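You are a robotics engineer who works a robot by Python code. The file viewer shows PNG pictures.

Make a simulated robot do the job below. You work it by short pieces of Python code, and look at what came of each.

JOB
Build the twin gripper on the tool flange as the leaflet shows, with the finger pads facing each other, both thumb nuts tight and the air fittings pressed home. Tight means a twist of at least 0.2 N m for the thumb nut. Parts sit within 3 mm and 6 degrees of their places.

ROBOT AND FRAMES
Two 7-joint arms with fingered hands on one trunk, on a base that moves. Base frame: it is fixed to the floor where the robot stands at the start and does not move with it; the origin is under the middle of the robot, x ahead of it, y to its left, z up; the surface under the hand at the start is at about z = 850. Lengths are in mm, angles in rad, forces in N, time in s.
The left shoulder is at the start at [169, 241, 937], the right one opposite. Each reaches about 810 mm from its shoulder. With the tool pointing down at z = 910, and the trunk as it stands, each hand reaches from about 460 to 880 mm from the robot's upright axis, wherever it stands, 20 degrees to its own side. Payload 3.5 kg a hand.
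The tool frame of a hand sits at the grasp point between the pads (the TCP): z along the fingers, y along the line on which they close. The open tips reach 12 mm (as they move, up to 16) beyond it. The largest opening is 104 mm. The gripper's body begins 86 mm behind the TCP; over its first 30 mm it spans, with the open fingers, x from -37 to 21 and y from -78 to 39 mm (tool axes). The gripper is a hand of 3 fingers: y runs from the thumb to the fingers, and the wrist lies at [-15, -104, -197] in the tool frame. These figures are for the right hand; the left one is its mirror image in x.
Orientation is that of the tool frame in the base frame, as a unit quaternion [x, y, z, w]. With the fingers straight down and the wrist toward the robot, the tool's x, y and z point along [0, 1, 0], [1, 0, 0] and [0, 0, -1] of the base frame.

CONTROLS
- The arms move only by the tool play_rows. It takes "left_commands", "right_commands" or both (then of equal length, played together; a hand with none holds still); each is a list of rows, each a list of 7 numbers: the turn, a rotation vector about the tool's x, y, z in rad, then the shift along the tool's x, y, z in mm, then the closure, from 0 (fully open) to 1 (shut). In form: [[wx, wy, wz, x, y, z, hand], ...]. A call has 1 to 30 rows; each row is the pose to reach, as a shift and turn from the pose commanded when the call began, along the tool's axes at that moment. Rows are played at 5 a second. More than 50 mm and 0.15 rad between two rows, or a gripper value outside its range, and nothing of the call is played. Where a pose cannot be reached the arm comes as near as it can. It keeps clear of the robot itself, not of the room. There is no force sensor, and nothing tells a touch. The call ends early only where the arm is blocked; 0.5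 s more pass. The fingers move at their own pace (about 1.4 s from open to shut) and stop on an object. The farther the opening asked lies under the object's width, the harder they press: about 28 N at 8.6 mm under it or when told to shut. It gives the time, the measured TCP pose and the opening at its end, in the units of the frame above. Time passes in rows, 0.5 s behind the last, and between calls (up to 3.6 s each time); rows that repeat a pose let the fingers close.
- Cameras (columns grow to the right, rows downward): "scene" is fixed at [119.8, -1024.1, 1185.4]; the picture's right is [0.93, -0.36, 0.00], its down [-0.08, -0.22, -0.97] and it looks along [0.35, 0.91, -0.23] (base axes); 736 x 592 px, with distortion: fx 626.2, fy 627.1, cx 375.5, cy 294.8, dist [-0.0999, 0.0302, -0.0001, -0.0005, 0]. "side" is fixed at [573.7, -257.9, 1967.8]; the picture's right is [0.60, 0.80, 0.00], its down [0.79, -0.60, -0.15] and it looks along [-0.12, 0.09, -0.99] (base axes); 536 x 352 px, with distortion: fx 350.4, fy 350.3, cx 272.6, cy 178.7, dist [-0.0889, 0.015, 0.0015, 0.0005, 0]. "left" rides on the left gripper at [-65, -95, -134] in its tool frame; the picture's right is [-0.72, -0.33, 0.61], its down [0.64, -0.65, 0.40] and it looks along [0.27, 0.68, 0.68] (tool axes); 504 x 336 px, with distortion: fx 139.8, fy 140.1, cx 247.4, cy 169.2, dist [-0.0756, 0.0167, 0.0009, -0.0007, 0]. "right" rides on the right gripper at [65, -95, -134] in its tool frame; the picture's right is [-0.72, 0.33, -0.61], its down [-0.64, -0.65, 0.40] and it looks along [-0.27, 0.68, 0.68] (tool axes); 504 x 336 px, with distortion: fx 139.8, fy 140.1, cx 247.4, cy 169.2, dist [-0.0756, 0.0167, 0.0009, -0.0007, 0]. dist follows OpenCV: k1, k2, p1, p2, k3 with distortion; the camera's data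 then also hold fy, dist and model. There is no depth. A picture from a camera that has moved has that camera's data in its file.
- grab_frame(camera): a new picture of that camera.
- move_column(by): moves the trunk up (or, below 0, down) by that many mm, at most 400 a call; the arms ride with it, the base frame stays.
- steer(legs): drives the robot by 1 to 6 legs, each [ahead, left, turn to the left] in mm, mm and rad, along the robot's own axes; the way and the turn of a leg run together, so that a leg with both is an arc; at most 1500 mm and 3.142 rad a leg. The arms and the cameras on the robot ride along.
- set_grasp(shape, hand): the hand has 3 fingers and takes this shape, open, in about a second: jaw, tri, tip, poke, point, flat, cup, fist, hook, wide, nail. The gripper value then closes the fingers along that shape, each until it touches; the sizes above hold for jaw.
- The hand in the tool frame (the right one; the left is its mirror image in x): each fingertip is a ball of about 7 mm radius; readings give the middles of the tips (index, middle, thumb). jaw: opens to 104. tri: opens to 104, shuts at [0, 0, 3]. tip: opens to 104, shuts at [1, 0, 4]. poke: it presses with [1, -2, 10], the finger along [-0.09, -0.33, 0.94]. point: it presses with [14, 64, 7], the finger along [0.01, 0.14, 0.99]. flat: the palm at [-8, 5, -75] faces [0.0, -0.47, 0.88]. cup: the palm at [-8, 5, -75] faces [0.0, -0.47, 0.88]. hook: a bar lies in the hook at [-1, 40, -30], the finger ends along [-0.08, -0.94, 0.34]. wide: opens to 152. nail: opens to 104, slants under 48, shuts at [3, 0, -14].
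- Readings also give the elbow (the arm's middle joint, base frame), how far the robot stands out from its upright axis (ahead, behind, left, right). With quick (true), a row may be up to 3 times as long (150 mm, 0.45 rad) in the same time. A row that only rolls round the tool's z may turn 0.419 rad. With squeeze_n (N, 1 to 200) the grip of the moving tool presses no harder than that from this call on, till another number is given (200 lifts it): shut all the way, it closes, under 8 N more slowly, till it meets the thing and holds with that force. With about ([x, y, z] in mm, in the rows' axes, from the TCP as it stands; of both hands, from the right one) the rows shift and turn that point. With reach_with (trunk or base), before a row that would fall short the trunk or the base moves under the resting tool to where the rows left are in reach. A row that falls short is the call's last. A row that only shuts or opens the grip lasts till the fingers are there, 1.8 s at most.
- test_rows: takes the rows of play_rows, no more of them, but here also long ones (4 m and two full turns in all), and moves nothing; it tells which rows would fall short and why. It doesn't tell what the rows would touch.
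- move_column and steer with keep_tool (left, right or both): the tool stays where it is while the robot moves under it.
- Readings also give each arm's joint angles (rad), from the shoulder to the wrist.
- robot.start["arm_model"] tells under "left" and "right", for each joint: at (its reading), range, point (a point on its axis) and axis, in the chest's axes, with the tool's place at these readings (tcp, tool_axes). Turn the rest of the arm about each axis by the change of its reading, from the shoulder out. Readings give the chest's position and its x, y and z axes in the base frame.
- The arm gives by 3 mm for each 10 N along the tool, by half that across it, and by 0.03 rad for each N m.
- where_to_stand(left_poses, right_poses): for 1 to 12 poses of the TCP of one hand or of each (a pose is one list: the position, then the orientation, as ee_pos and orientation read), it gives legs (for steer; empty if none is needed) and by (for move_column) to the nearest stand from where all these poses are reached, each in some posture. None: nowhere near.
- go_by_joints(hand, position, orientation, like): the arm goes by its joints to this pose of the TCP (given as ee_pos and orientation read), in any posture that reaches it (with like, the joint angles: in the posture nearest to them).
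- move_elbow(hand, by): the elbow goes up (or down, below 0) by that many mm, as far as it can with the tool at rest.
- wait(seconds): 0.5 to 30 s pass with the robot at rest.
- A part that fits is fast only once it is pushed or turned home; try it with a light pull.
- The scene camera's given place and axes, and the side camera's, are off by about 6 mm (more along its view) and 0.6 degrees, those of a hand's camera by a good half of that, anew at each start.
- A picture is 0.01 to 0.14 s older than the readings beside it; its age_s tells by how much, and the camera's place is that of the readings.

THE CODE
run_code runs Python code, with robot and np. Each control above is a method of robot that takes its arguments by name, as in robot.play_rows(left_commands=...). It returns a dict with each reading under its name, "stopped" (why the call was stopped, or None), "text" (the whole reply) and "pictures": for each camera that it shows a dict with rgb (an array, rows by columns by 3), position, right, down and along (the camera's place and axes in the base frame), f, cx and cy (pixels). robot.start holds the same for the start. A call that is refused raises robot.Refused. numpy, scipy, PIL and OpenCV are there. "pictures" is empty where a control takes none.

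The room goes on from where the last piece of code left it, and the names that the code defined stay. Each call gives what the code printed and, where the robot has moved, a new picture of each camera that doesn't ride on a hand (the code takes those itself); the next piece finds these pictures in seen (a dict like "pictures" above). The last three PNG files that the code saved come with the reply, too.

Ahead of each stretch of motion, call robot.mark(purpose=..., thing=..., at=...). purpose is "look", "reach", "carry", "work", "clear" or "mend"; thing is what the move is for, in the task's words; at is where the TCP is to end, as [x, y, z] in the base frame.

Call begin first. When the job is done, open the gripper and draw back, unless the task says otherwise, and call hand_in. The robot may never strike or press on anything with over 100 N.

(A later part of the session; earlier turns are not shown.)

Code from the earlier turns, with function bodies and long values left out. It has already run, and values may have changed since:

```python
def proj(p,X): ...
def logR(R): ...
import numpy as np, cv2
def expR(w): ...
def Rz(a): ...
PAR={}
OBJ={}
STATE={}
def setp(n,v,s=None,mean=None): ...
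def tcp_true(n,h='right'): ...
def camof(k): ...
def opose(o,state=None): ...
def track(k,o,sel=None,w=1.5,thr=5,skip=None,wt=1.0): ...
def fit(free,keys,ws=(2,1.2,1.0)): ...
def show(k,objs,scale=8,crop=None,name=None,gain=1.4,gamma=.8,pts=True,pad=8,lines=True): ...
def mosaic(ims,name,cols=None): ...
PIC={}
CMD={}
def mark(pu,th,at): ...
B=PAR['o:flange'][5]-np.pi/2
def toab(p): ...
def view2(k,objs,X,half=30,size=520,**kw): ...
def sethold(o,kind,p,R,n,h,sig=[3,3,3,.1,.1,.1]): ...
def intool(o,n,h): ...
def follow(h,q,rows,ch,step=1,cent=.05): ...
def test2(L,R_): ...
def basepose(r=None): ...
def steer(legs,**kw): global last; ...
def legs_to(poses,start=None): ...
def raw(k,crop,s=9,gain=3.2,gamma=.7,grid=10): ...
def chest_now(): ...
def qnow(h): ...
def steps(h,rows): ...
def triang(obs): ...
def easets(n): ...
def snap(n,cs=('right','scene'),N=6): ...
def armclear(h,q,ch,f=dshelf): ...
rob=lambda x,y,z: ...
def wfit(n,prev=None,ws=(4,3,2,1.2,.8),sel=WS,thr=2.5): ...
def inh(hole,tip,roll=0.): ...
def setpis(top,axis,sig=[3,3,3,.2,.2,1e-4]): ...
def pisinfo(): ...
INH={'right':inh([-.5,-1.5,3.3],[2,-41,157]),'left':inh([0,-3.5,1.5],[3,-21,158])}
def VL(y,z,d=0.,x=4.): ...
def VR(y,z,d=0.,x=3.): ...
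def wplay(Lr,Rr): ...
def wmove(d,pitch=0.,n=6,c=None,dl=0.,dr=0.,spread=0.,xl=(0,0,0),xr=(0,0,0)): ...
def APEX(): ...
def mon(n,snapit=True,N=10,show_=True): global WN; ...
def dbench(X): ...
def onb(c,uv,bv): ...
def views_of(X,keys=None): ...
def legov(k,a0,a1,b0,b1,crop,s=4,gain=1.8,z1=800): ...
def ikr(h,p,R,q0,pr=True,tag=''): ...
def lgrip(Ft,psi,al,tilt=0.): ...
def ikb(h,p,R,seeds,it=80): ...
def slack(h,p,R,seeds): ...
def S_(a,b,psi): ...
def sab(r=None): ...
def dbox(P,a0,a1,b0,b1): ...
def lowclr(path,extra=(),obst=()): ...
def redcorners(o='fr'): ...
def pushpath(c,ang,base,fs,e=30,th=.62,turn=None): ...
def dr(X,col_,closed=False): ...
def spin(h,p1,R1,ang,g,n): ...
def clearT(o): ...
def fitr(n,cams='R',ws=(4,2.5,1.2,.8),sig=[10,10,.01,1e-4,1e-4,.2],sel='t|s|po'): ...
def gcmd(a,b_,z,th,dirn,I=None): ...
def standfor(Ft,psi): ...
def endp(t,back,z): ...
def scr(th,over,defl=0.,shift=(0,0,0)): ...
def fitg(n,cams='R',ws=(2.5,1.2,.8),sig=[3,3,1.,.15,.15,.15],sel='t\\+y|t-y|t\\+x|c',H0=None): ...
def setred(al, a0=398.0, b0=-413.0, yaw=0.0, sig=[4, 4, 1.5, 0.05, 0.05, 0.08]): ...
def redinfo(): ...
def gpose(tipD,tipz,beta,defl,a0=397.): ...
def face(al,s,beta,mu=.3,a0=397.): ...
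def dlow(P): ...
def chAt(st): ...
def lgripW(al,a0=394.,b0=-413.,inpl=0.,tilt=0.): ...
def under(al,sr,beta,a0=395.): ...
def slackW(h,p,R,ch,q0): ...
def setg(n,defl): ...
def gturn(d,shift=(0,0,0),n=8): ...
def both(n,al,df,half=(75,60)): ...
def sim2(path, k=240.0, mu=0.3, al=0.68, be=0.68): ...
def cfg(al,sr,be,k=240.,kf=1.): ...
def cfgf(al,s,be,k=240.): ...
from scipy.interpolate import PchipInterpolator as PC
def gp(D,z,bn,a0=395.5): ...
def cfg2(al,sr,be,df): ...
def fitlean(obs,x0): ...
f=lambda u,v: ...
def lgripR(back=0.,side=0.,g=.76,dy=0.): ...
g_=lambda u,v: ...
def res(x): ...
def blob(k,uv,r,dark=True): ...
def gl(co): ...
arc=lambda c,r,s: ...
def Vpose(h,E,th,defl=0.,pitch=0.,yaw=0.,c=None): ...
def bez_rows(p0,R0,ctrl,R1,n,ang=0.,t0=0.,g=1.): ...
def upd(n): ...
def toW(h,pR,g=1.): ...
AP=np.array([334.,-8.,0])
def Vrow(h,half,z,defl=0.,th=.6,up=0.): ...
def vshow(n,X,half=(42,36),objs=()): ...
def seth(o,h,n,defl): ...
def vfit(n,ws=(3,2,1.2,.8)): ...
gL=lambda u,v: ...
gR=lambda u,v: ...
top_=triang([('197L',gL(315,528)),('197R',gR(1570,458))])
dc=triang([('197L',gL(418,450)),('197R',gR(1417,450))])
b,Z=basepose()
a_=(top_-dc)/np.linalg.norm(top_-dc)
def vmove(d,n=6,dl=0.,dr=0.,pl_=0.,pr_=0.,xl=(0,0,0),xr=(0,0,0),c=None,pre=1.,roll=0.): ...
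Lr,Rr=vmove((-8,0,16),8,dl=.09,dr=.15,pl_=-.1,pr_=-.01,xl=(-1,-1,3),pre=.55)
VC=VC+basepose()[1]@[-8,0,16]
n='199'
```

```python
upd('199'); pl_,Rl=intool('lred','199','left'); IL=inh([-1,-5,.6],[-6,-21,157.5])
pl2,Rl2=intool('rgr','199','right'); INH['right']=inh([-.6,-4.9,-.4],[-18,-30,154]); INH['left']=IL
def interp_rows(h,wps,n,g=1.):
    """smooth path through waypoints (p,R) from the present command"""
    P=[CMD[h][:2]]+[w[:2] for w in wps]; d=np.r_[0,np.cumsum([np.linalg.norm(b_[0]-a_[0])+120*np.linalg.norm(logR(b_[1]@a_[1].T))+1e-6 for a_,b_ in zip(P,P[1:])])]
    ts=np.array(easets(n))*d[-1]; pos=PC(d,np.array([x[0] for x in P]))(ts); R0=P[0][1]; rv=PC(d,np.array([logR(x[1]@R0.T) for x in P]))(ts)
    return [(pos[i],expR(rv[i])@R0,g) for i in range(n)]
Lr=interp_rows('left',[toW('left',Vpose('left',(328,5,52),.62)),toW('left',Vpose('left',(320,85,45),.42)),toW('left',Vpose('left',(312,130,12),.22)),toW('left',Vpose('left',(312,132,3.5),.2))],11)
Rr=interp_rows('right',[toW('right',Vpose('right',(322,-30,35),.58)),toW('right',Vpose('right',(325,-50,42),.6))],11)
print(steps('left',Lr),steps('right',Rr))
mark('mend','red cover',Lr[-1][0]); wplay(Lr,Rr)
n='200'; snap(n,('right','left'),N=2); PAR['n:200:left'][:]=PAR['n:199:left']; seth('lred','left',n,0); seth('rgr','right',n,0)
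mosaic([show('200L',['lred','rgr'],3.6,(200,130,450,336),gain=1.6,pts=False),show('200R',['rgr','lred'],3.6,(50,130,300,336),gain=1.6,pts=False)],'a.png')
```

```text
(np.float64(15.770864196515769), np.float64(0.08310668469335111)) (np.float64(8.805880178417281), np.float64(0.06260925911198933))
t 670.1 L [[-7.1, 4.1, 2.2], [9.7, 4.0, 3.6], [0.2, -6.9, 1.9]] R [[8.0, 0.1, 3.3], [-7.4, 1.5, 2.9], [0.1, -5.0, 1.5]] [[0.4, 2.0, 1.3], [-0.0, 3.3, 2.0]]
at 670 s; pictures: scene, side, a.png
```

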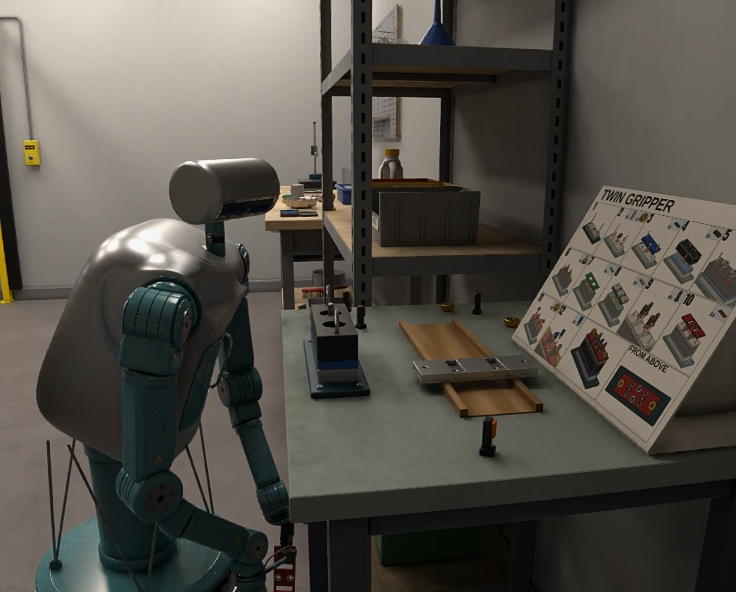

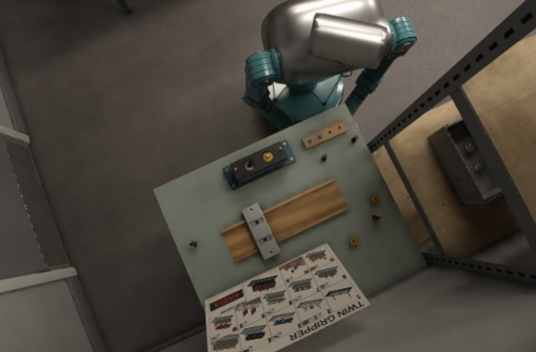

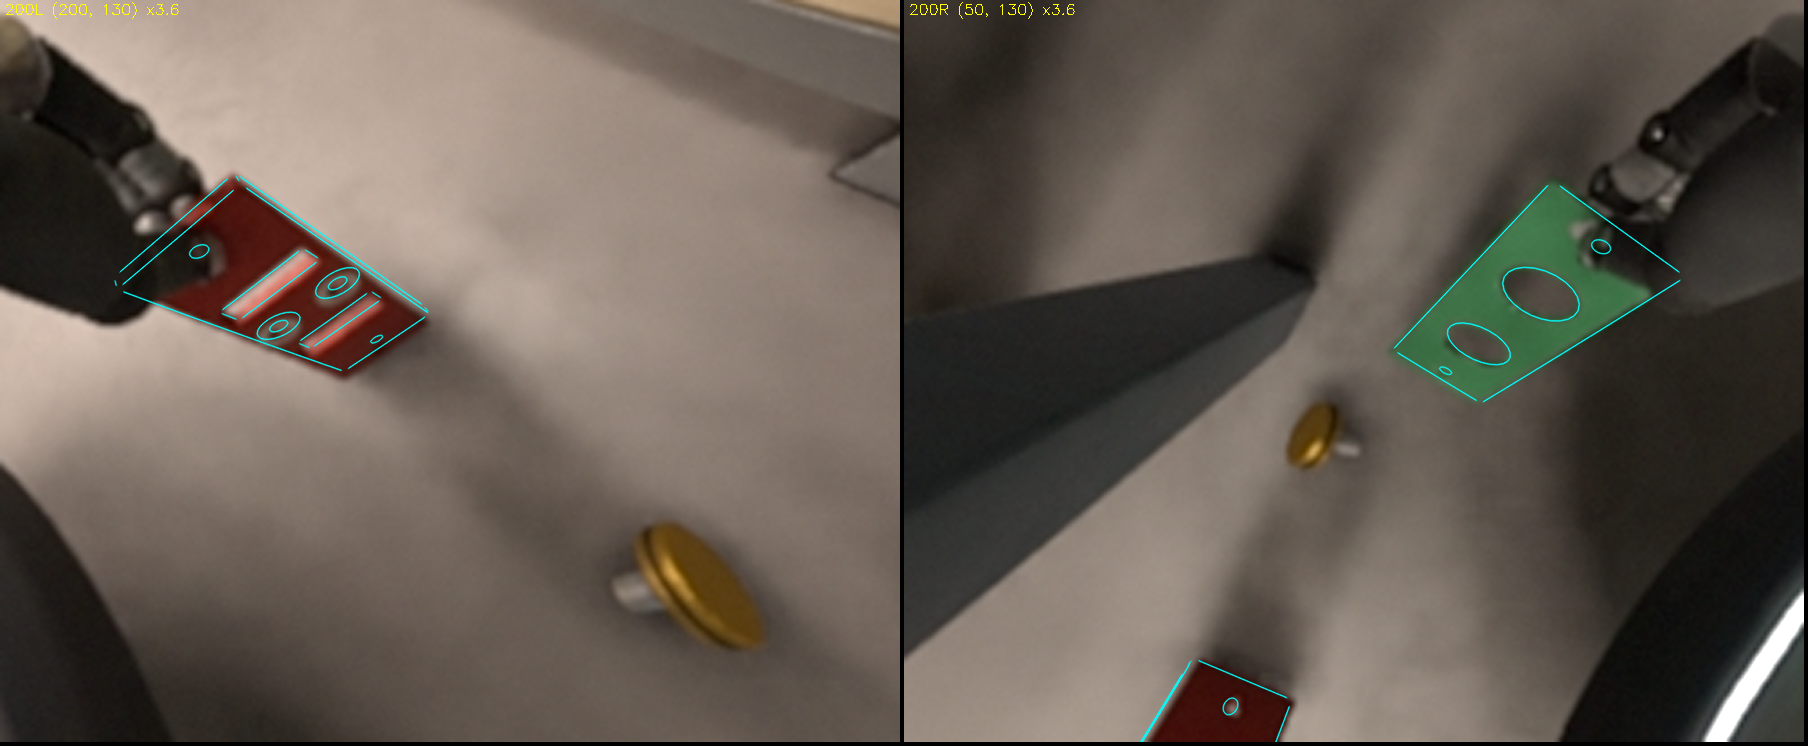

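```python
vfit('200',ws=(3,2,1.2,.8))
gL=lambda u,v:np.array([200+u/3.6-.5,130+v/3.6-.5]); gR=lambda u,v:np.array([50+(u-904)/3.6-.5,130+v/3.6-.5])
top_=triang([('200L',gL(619,590)),('200R',gR(1358,450))]); dc=triang([('200L',gL(700,585)),('200R',gR(1313,436))]); b,Z=basepose(); print((top_-b)@Z,(dc-b)@Z,np.linalg.norm(top_-dc))
a_=(top_-dc)/np.linalg.norm(top_-dc); setpis(dc+27.4*a_,a_,[3,3,3,.2,.2,1e-4]); keys=[]
for c_ in 'LR': track('200'+c_,'fp',w=2,thr=4,skip='bu|bd'); keys.append(('200'+c_,'fp'))
fit(['o:fp'],keys,ws=(2,1.2,.8)); pisinfo()
X=opose('fp')[0]-20*opose('fp')[1][:,2]
mosaic([view2('200L',['fp'],X,half=30,size=600,gain=2,pts=False),view2('200R',['fp'],X,half=20,size=600,gain=2,pts=False),view2('200L',['lred'],tcp_true('200','left')[0]-[0,0,60],half=50,size=600,gain=2.5,pts=False)],'a.png')
```

```text
lred edge [[281.4, 130.4, 5.1], [337.4, 130.6, 4.6]] th 0.233 pitch -0.009 | lred hole [-1.5 -4.6  0.9] tip [ -4.6 -25.9 157.4] roll -0.006
rgr edge [[298.2, -47.6, 43.1], [354.1, -46.5, 44.5]] th 0.628 pitch 0.009 | rgr hole [-0.6 -3.9 -0.3] tip [-15.8 -33.2 154.2] roll -0.023
red edge over gasket face [122.1 120.3] up it [-135.2 -136.2] | gasket edge over red face [182.  181.5] up it [-4.  -1.9] nL [-3.351  4.335 -0.785 -0.011 -0.011  0.011]
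[331.83   14.554   2.349] [358.113  13.016  19.244] 31.282829407215768
top [333.3  13.6   3.6] disc [357.1  12.2  17. ] tilt 119 az 177
at 670 s; pictures: a.png
```

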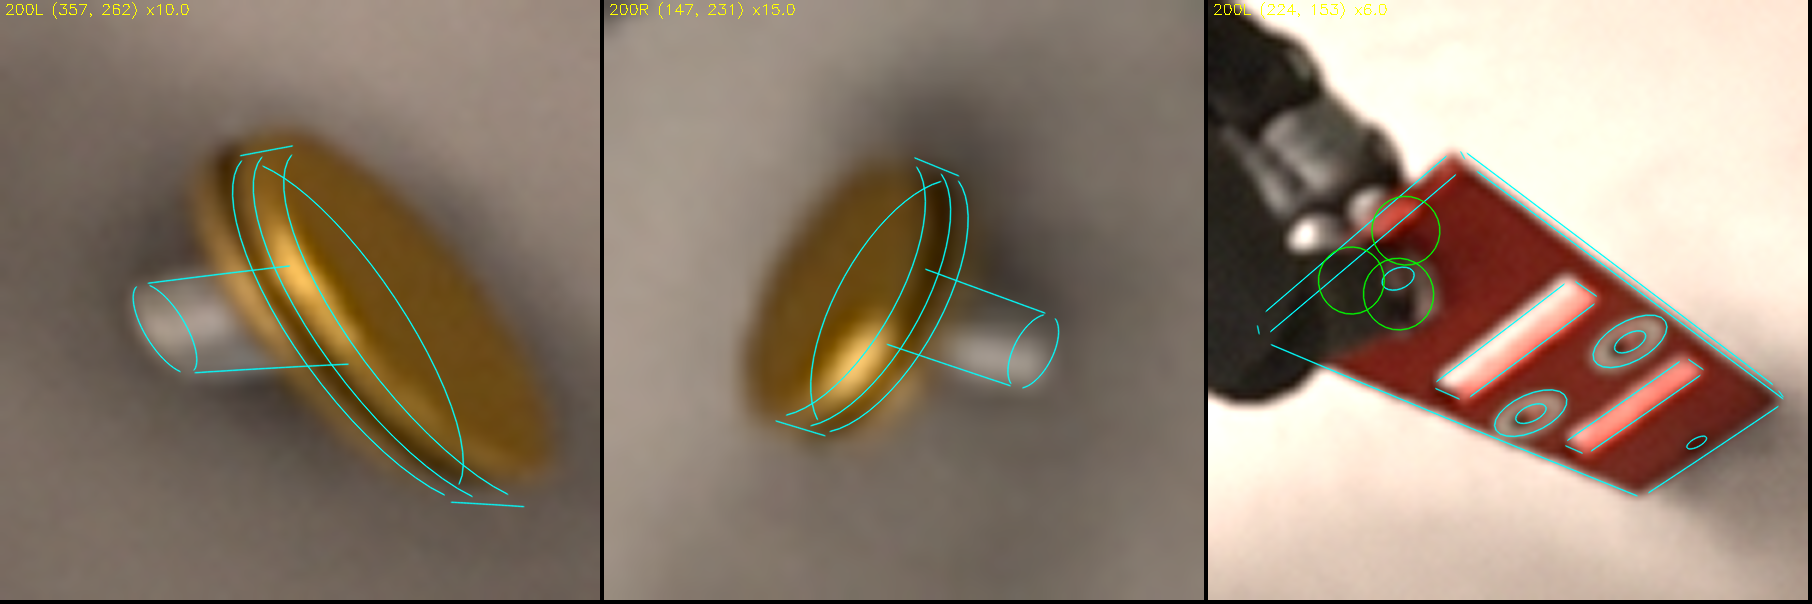

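```python
upd('200')
for h,o in (('left','lred'),('right','rgr')): INH[h]=intool(o,'200',h)
INH['left']=inh([-1.3,-4.8,.9],[-4.6,-23,157.5])
p,R=opose('fp'); ax=R[:,2]; hz=ax*[1,1,0]; hz/=np.linalg.norm(hz); APX=(p+hz*8.5)*[1,1,0]; print('apex',toab(APX),'disc',toab(p-27.4*ax),'az',np.degrees(np.arctan2(*(Rz(-B)@-hz)[1::-1])))
def camclr(h,p,R): return round(min(dlow(p+R@[65*(1 if h=='right' else -1),-95,-134]),np.hypot(*(toab(p+R@[65*(1 if h=='right' else -1),-95,-134])[:2]-[499,291]))))
for gdeg in (-30,-36,-42,-48):
    g=np.radians(gdeg); ctr=toab(APX)[:2]+28*np.array([np.cos(g),np.sin(g)]); st=(*(ctr-325*np.array([np.cos(g),np.sin(g)])),g); x,y,hd=S_(*st); o=[]
    for hf,df in ((45,0),(30,0),(15,.03),(2,.1),(2,.4)):
        oo=[]
        for h,s in (('left',1),('right',-1)):
            pp_,RR_=Vpose(h,(325,s*hf,3),.6,df,.04); oo.append(camclr(h,np.array([x,y,0])+Rz(hd)@pp_,Rz(hd)@RR_))
        o.append(oo)
    print(gdeg,np.round(st,2),o,lowclr([S_(*st)]))
```

```text
apex [308.5 282.5   0. ] disc [340.1 275.3  17. ] az -12.882893766125855
-30 [ 51.29 431.    -0.52] [[79, 79], [78, 66], [79, 57], [79, 56], [85, 102]] {'chest': 37, 'base_leg': 142, 'wall': 999, 'hand_leg': 999, 'base_obj': 999}
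-36 [ 68.22 457.07  -0.63] [[66, 91], [69, 77], [70, 68], [69, 67], [68, 113]] {'chest': 37, 'base_leg': 142, 'wall': 999, 'hand_leg': 999, 'base_obj': 999}
-42 [ 87.79 481.23  -0.73] [[56, 101], [62, 88], [58, 79], [57, 78], [52, 124]] {'chest': 37, 'base_leg': 141, 'wall': 999, 'hand_leg': 999, 'base_obj': 999}
-48 [109.77 503.21  -0.84] [[49, 112], [55, 98], [46, 89], [45, 88], [39, 135]] {'chest': 14, 'base_leg': 139, 'wall': 999, 'hand_leg': 999, 'base_obj': 999}
at 670 s; pictures: none, as the robot has not moved
```

```python
b,Z=basepose(); YW=-.25; PT=.05; gx,gy=Rz(YW)[:,0],Rz(YW)[:,1]; AP=(APX-b)@Z+27*gx; AP[2]=0; print(AP)
seq=[(36,10,0,0),(34,3,0,0),(31,-.5,0,0),(27,-1.5,0,0),(23,-1.5,0,0),(19,-1.5,0,0),(15,-1.5,.02,.03),(11,-1.5,.05,.07),(7,-1.5,.08,.11),(4,-1.5,.11,.15),(2,-1.5,.14,.18),(1.5,-1.5,.16,.2),(1.5,-1.5,.16,.2)]
La=interp_rows('left',[toW('left',Vpose('left',(330,95,25),.4,0,.02,-.1)),Vrow('left',42,20)],9); Ra=interp_rows('right',[Vrow('right',42,20)],9)
Lr=La+[Vrow('left',hf,z,dl) for hf,z,dl,dr_ in seq]; Rr=Ra+[Vrow('right',hf,z,dr_) for hf,z,dl,dr_ in seq]
print(steps('left',Lr),steps('right',Rr),[camclr('right',r[0],r[1]) for r in Rr[::2]],[camclr('left',r[0],r[1]) for r in Lr[::2]],(Lr[-1][0]-b)@Z,(Rr[-1][0]-b)@Z,test2(Lr,Rr))
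for h,rr in (('left',Lr),('right',Rr)): print(h,min(round(armclear(h,f[0],chest_now(),dlow)) for f in follow(h,qnow(h),rr,chest_now(),2,0.)))
```

```text
[350.939   7.396   0.   ]
TEST right hand would fall short: row 15 (row 15: the arm would meet the robot's body; short by 4.0 mm and 0.0 rad; another posture of the arm reaches the last pose; with reach_with the robot looks for a place from which the rows are in reach)
left fingertips at the last pose, as now bent (base frame): [[444.0, 269.0, 126.0], [430.0, 278.0, 125.0], [433.0, 266.0, 134.0]]
right fingertips at the last pose, as now bent (base frame): [[331.0, 117.0, 128.0], [318.0, 126.0, 125.0], [326.0, 124.0, 131.0]]
(np.float64(12.22796579006736), np.float64(0.07120748643260906)) (np.float64(11.66190378969061), np.float64(0.03999999999999507)) [71, 70, 68, 67, 67, 60, 54, 47, 50, 56, 61] [107, 113, 114, 101, 89, 86, 85, 84, 84, 84, 85] [371.843  97.869 131.133] [323.717 -85.011 126.266] False
left 68
right 23
at 670 s; pictures: scene, side
```

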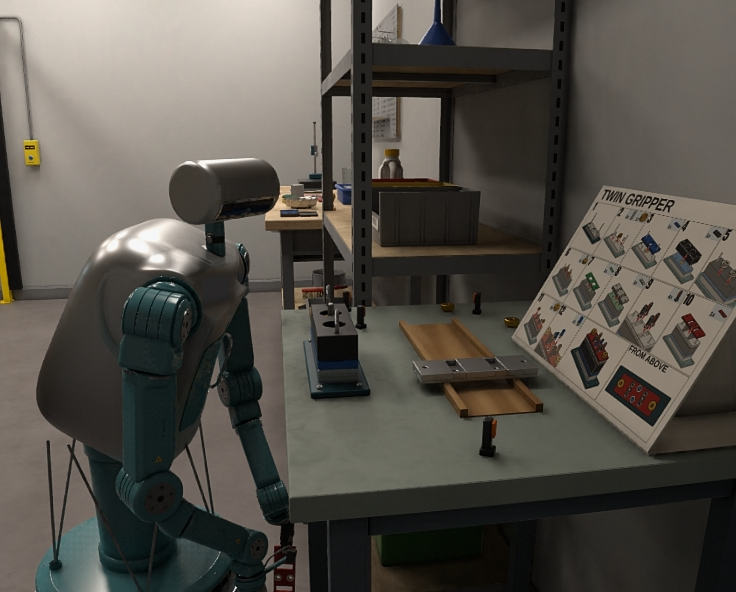

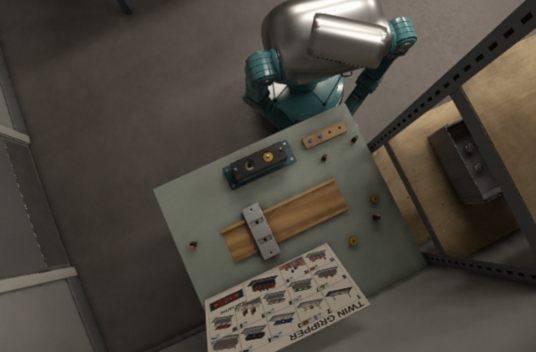

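```python
g=np.radians(-26); ctr=toab(APX)[:2]+27*np.array([np.cos(g),np.sin(g)]); P4b=(*(ctr-322*np.array([np.cos(g),np.sin(g)])),g); L4,path=legs_to([S_(*P4b)]); print(np.round(P4b,2),np.round(L4,2),lowclr(path))
YW=0.; PT=.04; gx,gy=Rz(YW)[:,0],Rz(YW)[:,1]; AP=np.array([322.,0,0])
La=interp_rows('left',[toW('left',Vpose('left',(316,100,28),.4,0,.02)),Vrow('left',46,38)],8); Ra=interp_rows('right',[Vrow('right',46,40)],8)
mark('mend','piston',La[-1][0]); wplay(La,Ra); steer(L4); print(sab())
n='201'; snap(n,('right','left'),N=2); PAR['n:201:left'][:]=PAR['n:196:left']; seth('lred','left',n,0); seth('rgr','right',n,0)
vfit(n,ws=(3,2,1.2,.8)); clearT('fp'); setp('o:fp',PAR['o:fp'],[4,4,3,.1,.1,1e-4]); keys=[]
for c_ in 'LR': track(n+c_,'fp',w=2.5,thr=4,skip='bu|bd'); keys.append((n+c_,'fp'))
fit(['o:fp'],keys,ws=(2.5,1.5,1.)); pisinfo()
vshow(n,opose('fp')[0]+[15,0,25],half=(55,48),objs=['lred','rgr','fp'])
```

```text
[ 43.36 411.82  -0.45] [[ 27.58 102.98  -0.29]] {'chest': 35, 'base_leg': 140, 'wall': 999, 'hand_leg': 999, 'base_obj': 999}
t 672.2 L [[-7.1, 4.1, 2.2], [9.7, 4.0, 3.6], [0.2, -6.9, 1.9]] R [[8.0, 0.1, 3.3], [-7.4, 1.5, 2.9], [0.1, -5.0, 1.5]] [[0.5, 0.1, -0.0], [-1.3, 3.7, 1.2]]
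t=673.6 stop=None pos=[291.6  88.1 169.9] yaw=-2.251 tilt=[0.351 0.229] gap=0.0 tips=[[8.0, 0.1, 3.3], [-7.4, 1.5, 2.9], [0.1, -5.0, 1.5]]
  q=[0.29, 0.129, -0.761, 1.07, -0.353, -0.962, 2.642] elbow=[84.5, 97.5, 598.7] chest=[265.1, 287.3, 905.4] base=[130.4, 393.1, -0.671]
  read-cmd=[-0.2  4.   1.2] rot=[ 0.004 -0.003 -0.01 ]
t=673.6 stop=None pos=[464.3 300.8 171. ] yaw=0.883 tilt=[-0.289 -0.357] gap=0.0 tips=[[-7.1, 4.1, 2.2], [9.7, 4.0, 3.6], [0.2, -6.9, 1.9]]
  q=[0.386, 0.197, -0.873, 1.084, -0.08, -0.991, 2.485] elbow=[439.4, 504.6, 596.5] chest=[265.1, 287.3, 905.4] base=[130.4, 393.1, -0.671]
  read-cmd=[ 0.5 -0.  -0. ] rot=[ 0.011 -0.009  0.006]
[400.0, 240.0, 355.0, 335.0]
[ 43.8   411.8    -0.454]
lred edge [[290.9, 42.8, 40.8], [346.9, 43.1, 41.2]] th 0.589 pitch 0.011 | lred hole [-2.  -5.2  0.8] tip [ -3.2 -21.9 157.9] roll -0.015
rgr edge [[291.0, -46.8, 40.0], [347.0, -47.8, 41.3]] th 0.597 pitch 0.035 | rgr hole [-1.2 -3.8  0.1] tip [-17.7 -32.6 154.6] roll -0.006
red edge over gasket face [74.5 75.1] up it [-49.7 -51.2] | gasket edge over red face [74.  75.6] up it [-50.5 -50.5] nL [-1.491  2.868  0.065 -0.009 -0.001  0.008]
top [302.7   1.6   3.7] disc [326.2   6.2  16.9] tilt 119 az -169
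at 674 s; pictures: scene, side, a.png
```

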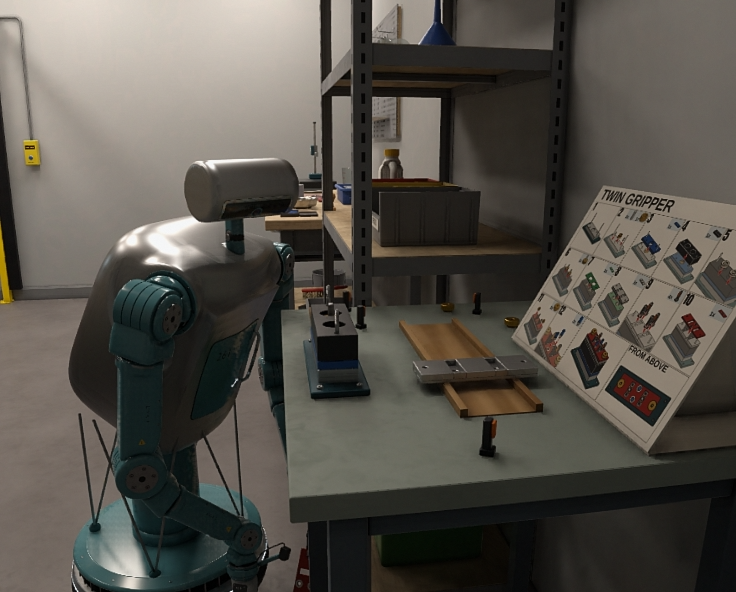

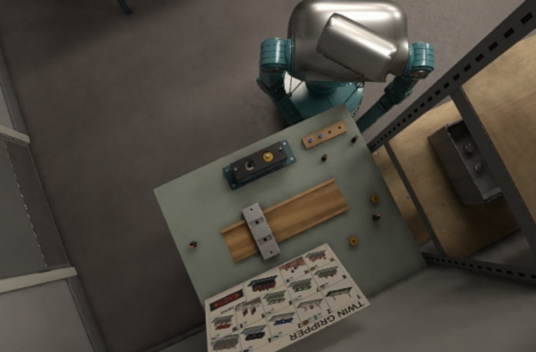

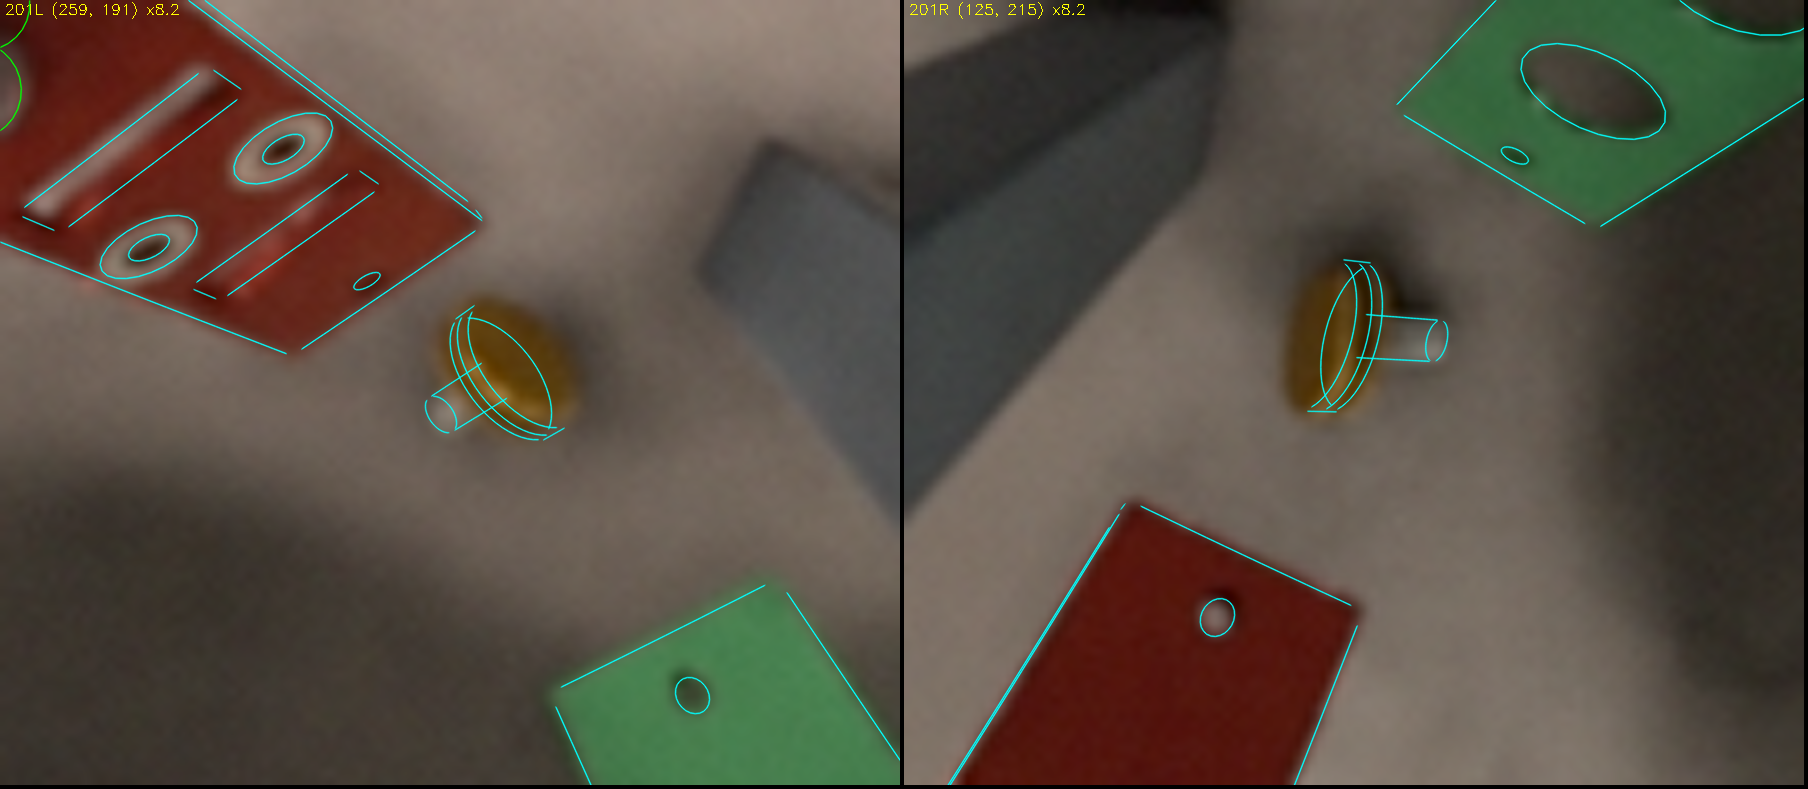

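```python
upd('201')
for h,o in (('left','lred'),('right','rgr')): INH[h]=intool(o,'201',h)
PT=.02; AP=np.array([319.,1.5,0])
seq=[(42,30,0,0),(38,18,0,0),(34,8,0,0),(31,2,0,0),(27,-.5,0,0),(23,-1,0,0),(19,-1,0,0),(15,-1,.02,.02),(11,-1,.05,.05),(7,-1,.08,.08),(4,-1,.12,.12),(2,-1,.17,.17),(1,-1,.23,.24),(1,-1,.29,.31),(1,-1,.34,.37),(1,-1,.36,.4)]
Lr=[Vrow('left',hf,z,dl) for hf,z,dl,dr_ in seq]; Rr=[Vrow('right',hf,z,dr_) for hf,z,dl,dr_ in seq]
print([camclr('right',r[0],r[1]) for r in Rr[::2]],[camclr('left',r[0],r[1]) for r in Lr[::2]])
mark('mend','piston',Rr[-1][0]); wplay(Lr,Rr)
n='202'; snap(n,('right','left'),N=2); VC=rob(319,1.5,3); vshow(n,VC+[0,0,22])
PAR['n:202:left'][:]=PAR['n:201:left']; seth('lred','left',n,.35); seth('rgr','right',n,.4); o=vfit(n)
```

```text
[68, 61, 55, 48, 48, 52, 67, 87] [86, 84, 83, 82, 82, 82, 84, 90]
t 677.3 L [[-7.6, 2.7, 2.8], [7.3, 4.3, 2.2], [-1.5, -9.4, 3.0]] R [[7.5, 1.6, 4.0], [-8.8, 1.6, 2.6], [0.8, -7.0, 1.8]] [[2.8, 1.9, -1.7], [0.7, 2.5, 2.5]]
lred edge [[292.0, 0.7, 2.0], [348.0, 0.7, 2.6]] th 0.618 pitch 0.010 | lred hole [-2.3 -3.3  0.4] tip [ -2.4  32.  154.5] roll -0.023
rgr edge [[290.9, -0.3, 3.4], [346.9, -0.4, 3.5]] th 0.604 pitch 0.002 | rgr hole [ 0.7 -5.3 -0.1] tip [-18.6  27.5 153.3] roll 0.050
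red edge over gasket face [0.1 0.4] up it [-1.7 -1.3] | gasket edge over red face [1.7 1.4] up it [0.5 0.1] nL [-3.546 -0.686  0.2   -0.012 -0.003  0.004]
at 677 s; pictures: scene, side, a.png
```

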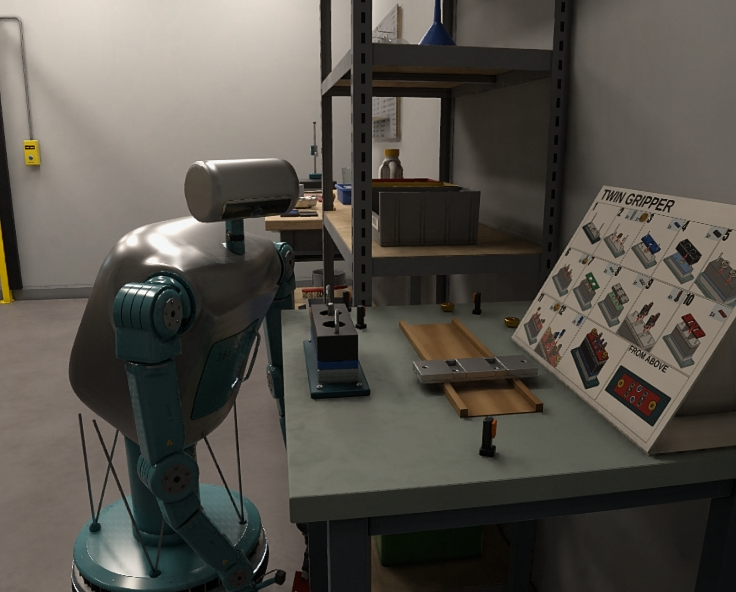

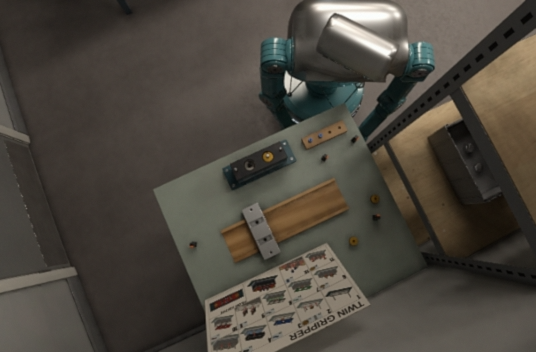

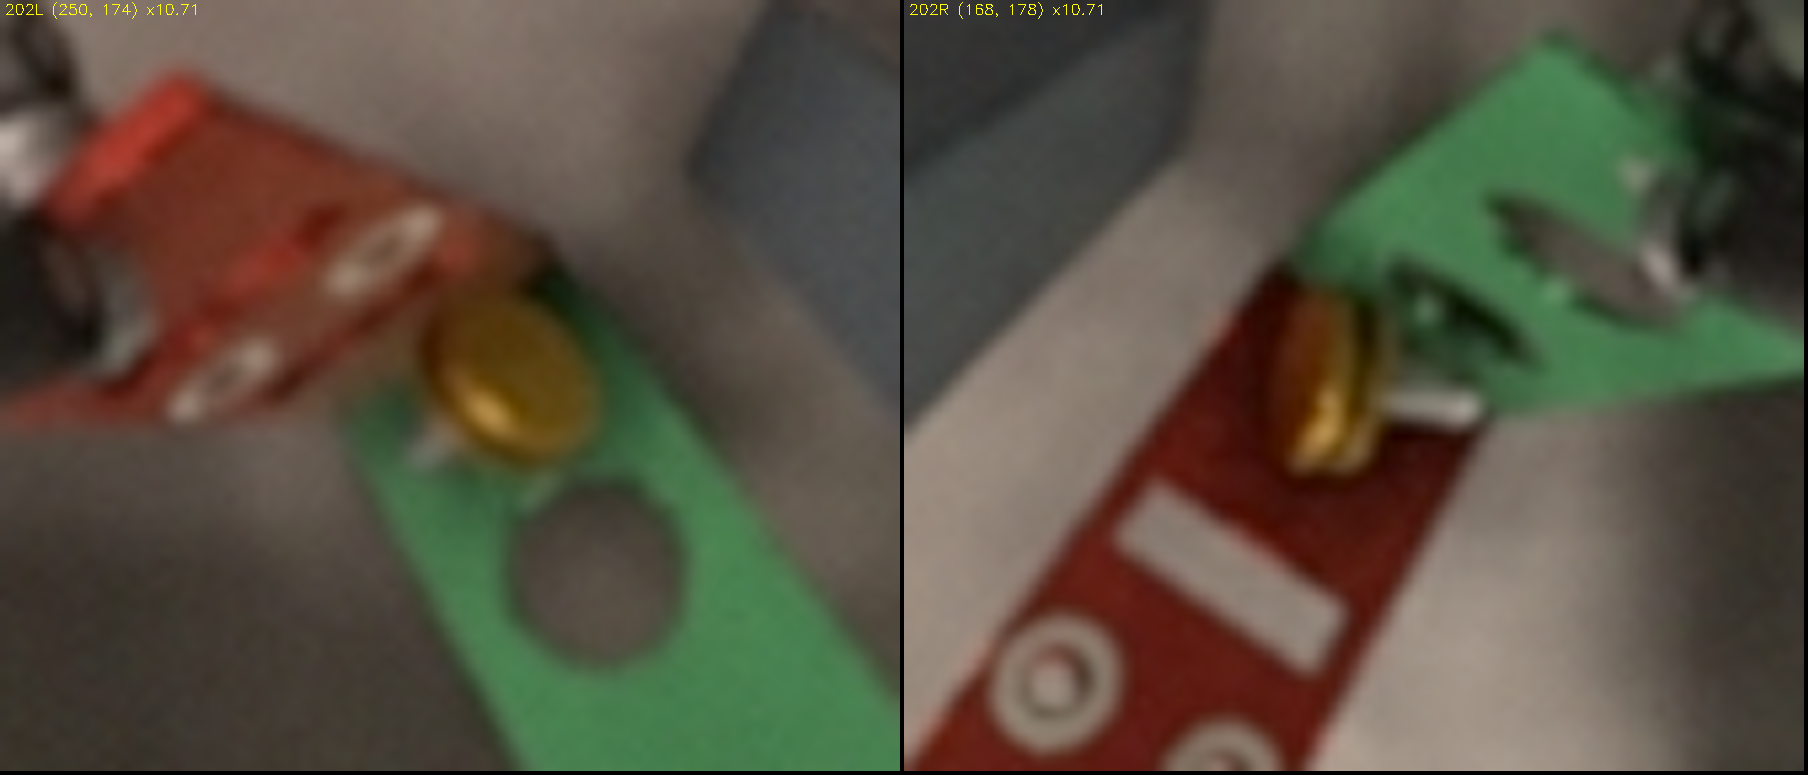

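```python
gL=lambda u,v:np.array([250+u/10.71-.5,174+v/10.71-.5]); gR=lambda u,v:np.array([168+(u-904)/10.71-.5,178+v/10.71-.5])
top_=triang([('202L',gL(415,462)),('202R',gR(1478,408))]); dc=triang([('202L',gL(512,380)),('202R',gR(1335,380))]); b,Z=basepose(); print('rod end',((top_-b)@Z).round(1),'disc',((dc-b)@Z).round(1),np.linalg.norm(top_-dc))
def pisv(n):
    obs=[]
    for c_ in 'LR':
        f=PIC[n+c_]['f32']; s=f.sum(2)+15; m=((f[...,1]-f[...,2])/s>.12)&((f[...,0]-f[...,1])/s>.03)&((f[...,0]-f[...,1])/s<.24)&(f[...,1]>18)
        pg,Rg=opose('rgr',n); u0=proj(camof(n+c_),pg+62*Rg[:,0]+16*Rg[:,2])[0]; vv,uu=np.mgrid[:336,:504]; m&=np.hypot(uu-u0[0],vv-u0[1])<17
        if m.sum()<10: print('no piston in',c_); return None
        obs.append((n+c_,(uu[m].mean(),vv[m].mean())))
    X=triang(obs); b,Z=basepose(STATE[n]['r']); pr2,Rr2=opose('lred',n); mid=(pg+85*Rg[:,0]+pr2+85*Rr2[:,0])/2; d=np.cross(Rg[:,2],Rr2[:,2]); d/=np.linalg.norm(d); d*=np.sign(d@Z[:,0])
    print('piston from edge middle',((X-mid)@Z).round(1),'groove pitch %.3f'%d[2],'apex z %.0f'%mid[2]); return X
def vlook(n,prev,N=1):
    snap(n,('right','left'),N=N); PAR['n:%s:left'%n][:]=PAR['n:%s:left'%prev]; vfit(n,ws=(2.5,1.5,1.)); pisv(n); pg,Rg=opose('rgr',n); vshow(n,pg+70*Rg[:,0]+12*Rg[:,2])
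pisv('202')
Lr,Rr=vmove((-6,0,25),6); mark('mend','piston',Rr[-1][0]); wplay(Lr,Rr); VC=VC+Z@[-6,0,25]
vlook('203','202')
```

```text
rod end [301.5  -9.3  24.1] disc [327.8  -2.2  34.7] 29.215974465917242
piston from edge middle [ 5.8 -1.4 35.7] groove pitch 0.006 apex z 3
t 679.0 L [[-8.2, 4.0, 2.0], [7.3, 4.3, 2.2], [-1.2, -8.4, 2.0]] R [[9.7, 1.0, 3.5], [-10.2, 0.9, 2.5], [-0.2, -6.8, 2.5]] [[1.1, 1.6, 0.5], [0.4, 0.9, 0.1]]
lred edge [[291.9, -4.9, 28.6], [347.6, -7.5, 33.5]] th 0.657 pitch 0.051 | lred hole [-2.4 -3.4 -0. ] tip [ -5.8  26.9 155. ] roll 0.054
rgr edge [[293.2, -5.1, 22.8], [349.2, -5.7, 25.4]] th 0.568 pitch 0.052 | rgr hole [ 1.1 -5.9 -0.1] tip [-11.6  32.6 152.6] roll 0.023
red edge over gasket face [3.3 2.9] up it [4.8 7.8] | gasket edge over red face [-3.5 -6.4] up it [-4.8 -5.4] nL [-2.47  -2.285 -1.51  -0.015 -0.013  0.007]
piston from edge middle [ 2.3 -5.4 36.2] groove pitch 0.093 apex z 28
at 680 s; pictures: scene, side, a.png
```

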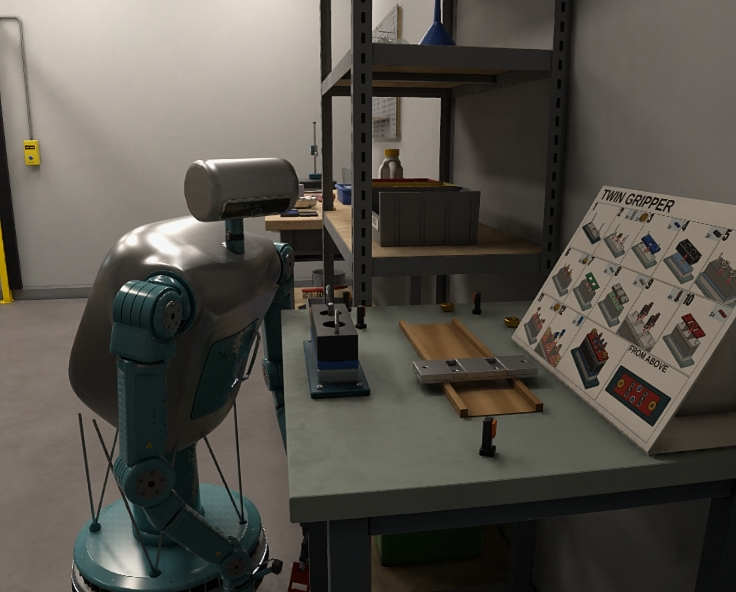

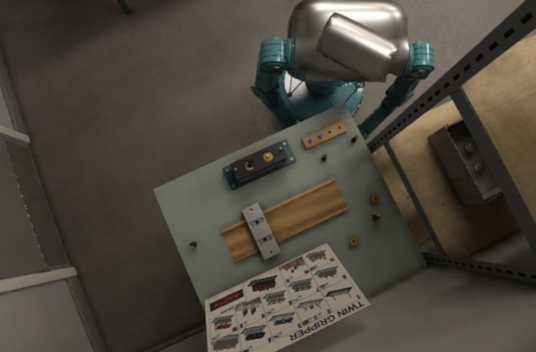

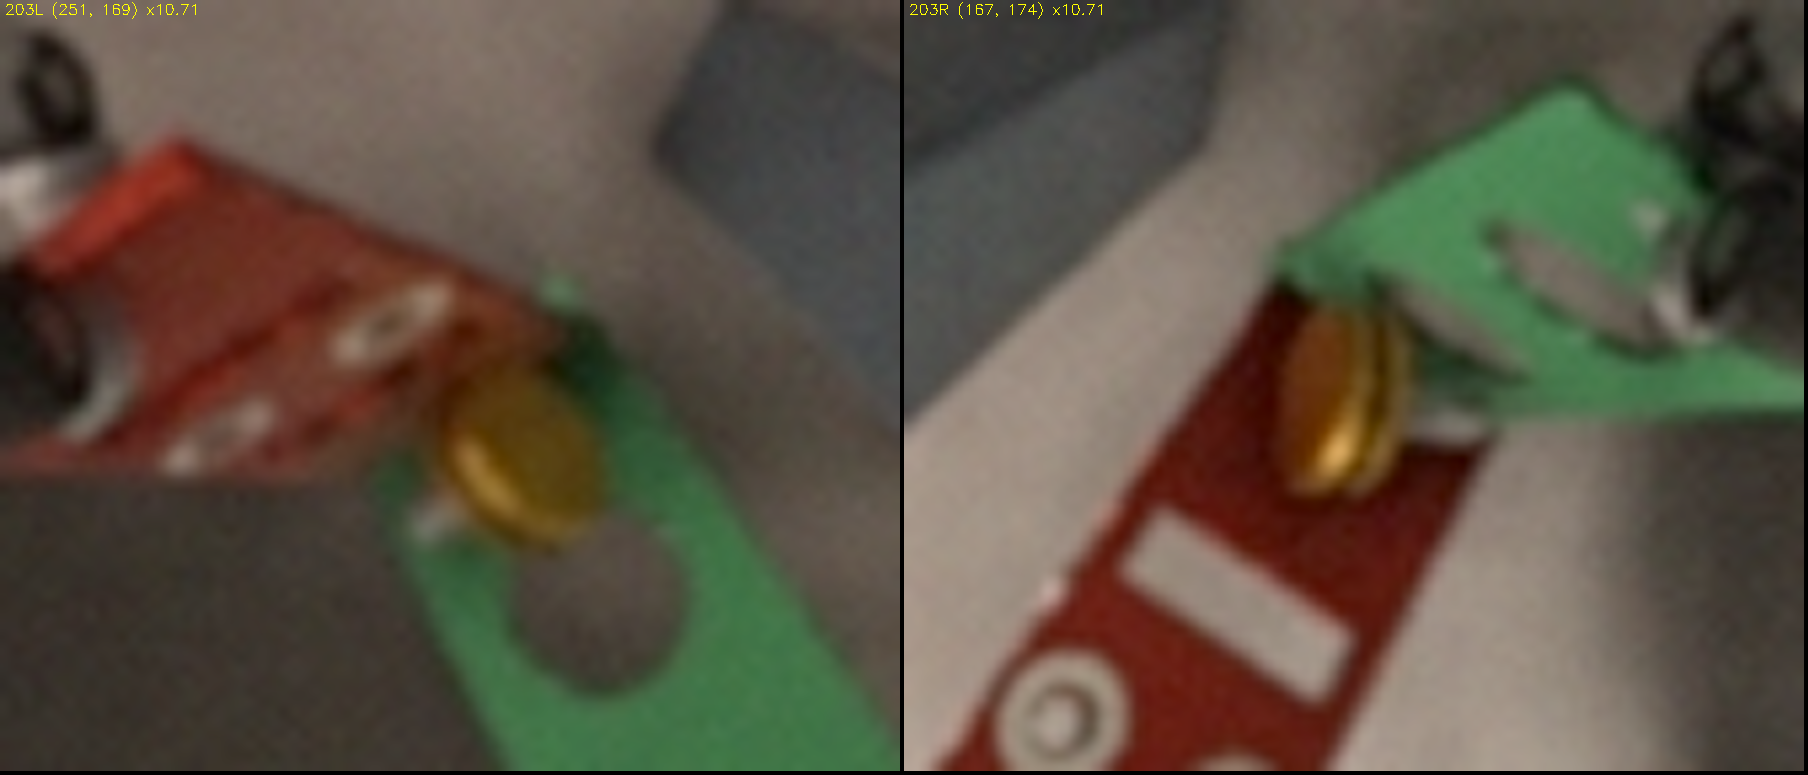

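```python
b,Z=basepose(); VC=rob(320,-6,28)
Lr,Rr=vmove((-10,4,195),15,dl=-.02,dr=.02,pl_=-.075,pr_=-.06,xl=(0,0,-2),pre=.4)
print([camclr('right',r[0],r[1]) for r in Rr[::3]],steps('left',Lr))
mark('mend','piston',Rr[-1][0]); wplay(Lr,Rr); VC=VC+Z@[-10,4,195]
vlook('204','203')
```

```text
[94, 95, 94, 92, 91] (np.float64(20.413634778796126), np.float64(0.007839634745046899))
t 683.2 L [[-9.7, 4.1, 2.8], [9.4, 4.7, 4.4], [0.6, -7.8, 2.5]] R [[10.9, -0.3, 2.9], [-8.4, 1.4, 4.3], [-0.6, -6.9, 2.5]] [[-0.6, -1.9, 0.0], [-0.5, 0.8, 2.1]]
lred edge [[280.5, -2.3, 224.1], [336.1, -8.2, 227.2]] th 0.680 pitch -0.031 | lred hole [-1.8 -0.7 -0.5] tip [ -5.2  22.8 155.7] roll 0.127
rgr edge [[296.0, 7.2, 224.5], [351.8, 2.6, 227.5]] th 0.653 pitch 0.117 | rgr hole [-1.2 -1.3 -1.4] tip [  0.7  27.6 153.9] roll 0.029
red edge over gasket face [-8.3 -9.3] up it [6.8 7.7] | gasket edge over red face [ -8.9 -10. ] up it [6.7 7.4] nL [-2.687 -1.312 -0.392 -0.013 -0.012  0.002]
piston from edge middle [ 2.1 -7.5 35.3] groove pitch 0.069 apex z 226
at 684 s; pictures: scene, side, a.png
```

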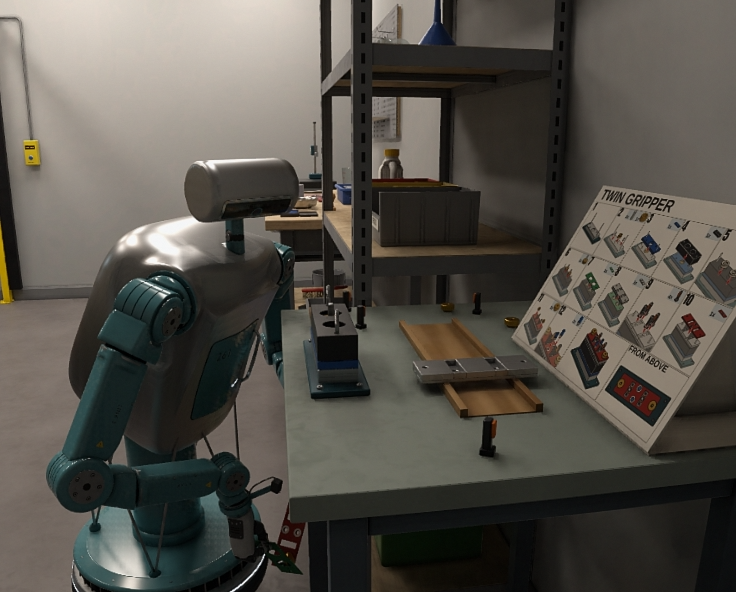

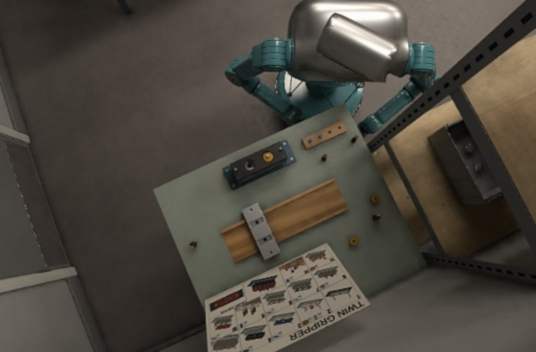

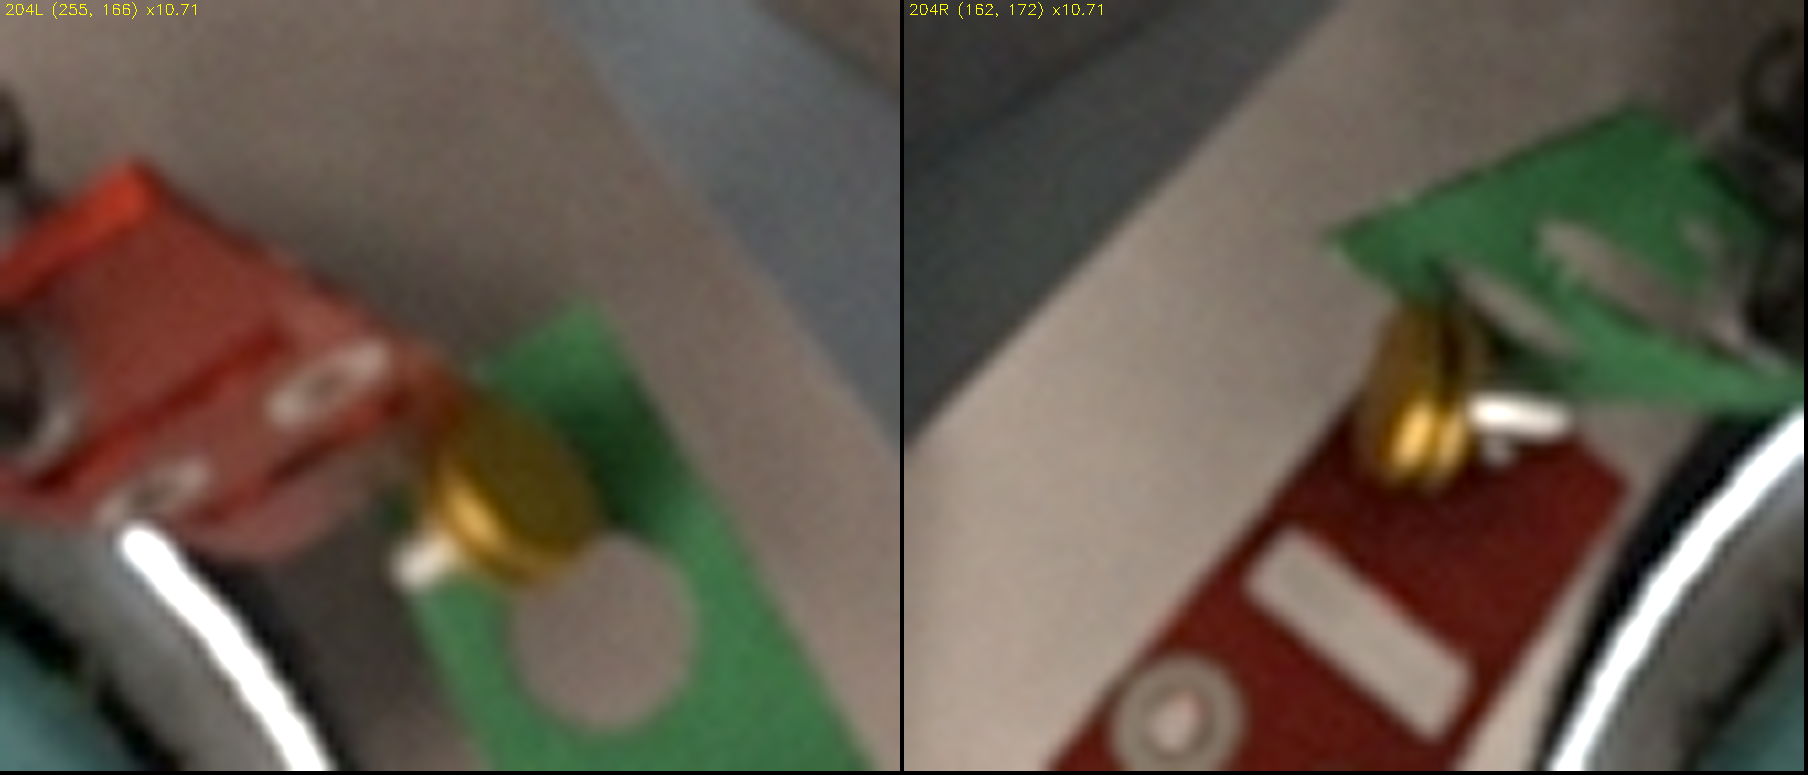

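```python
n='205'; snap(n,('right','left'),N=1); PAR['n:205:left'][:]=PAR['n:203:left']
ims=[raw(k,(245,160,345,245),s=9,gain=2.2) for k in ('204L','205L')]+[raw(k,(160,160,260,245),s=9,gain=2.2) for k in ('204R','205R')]
mosaic(ims,'a.png',2)
```

```text
at 685 s; pictures: a.png
```

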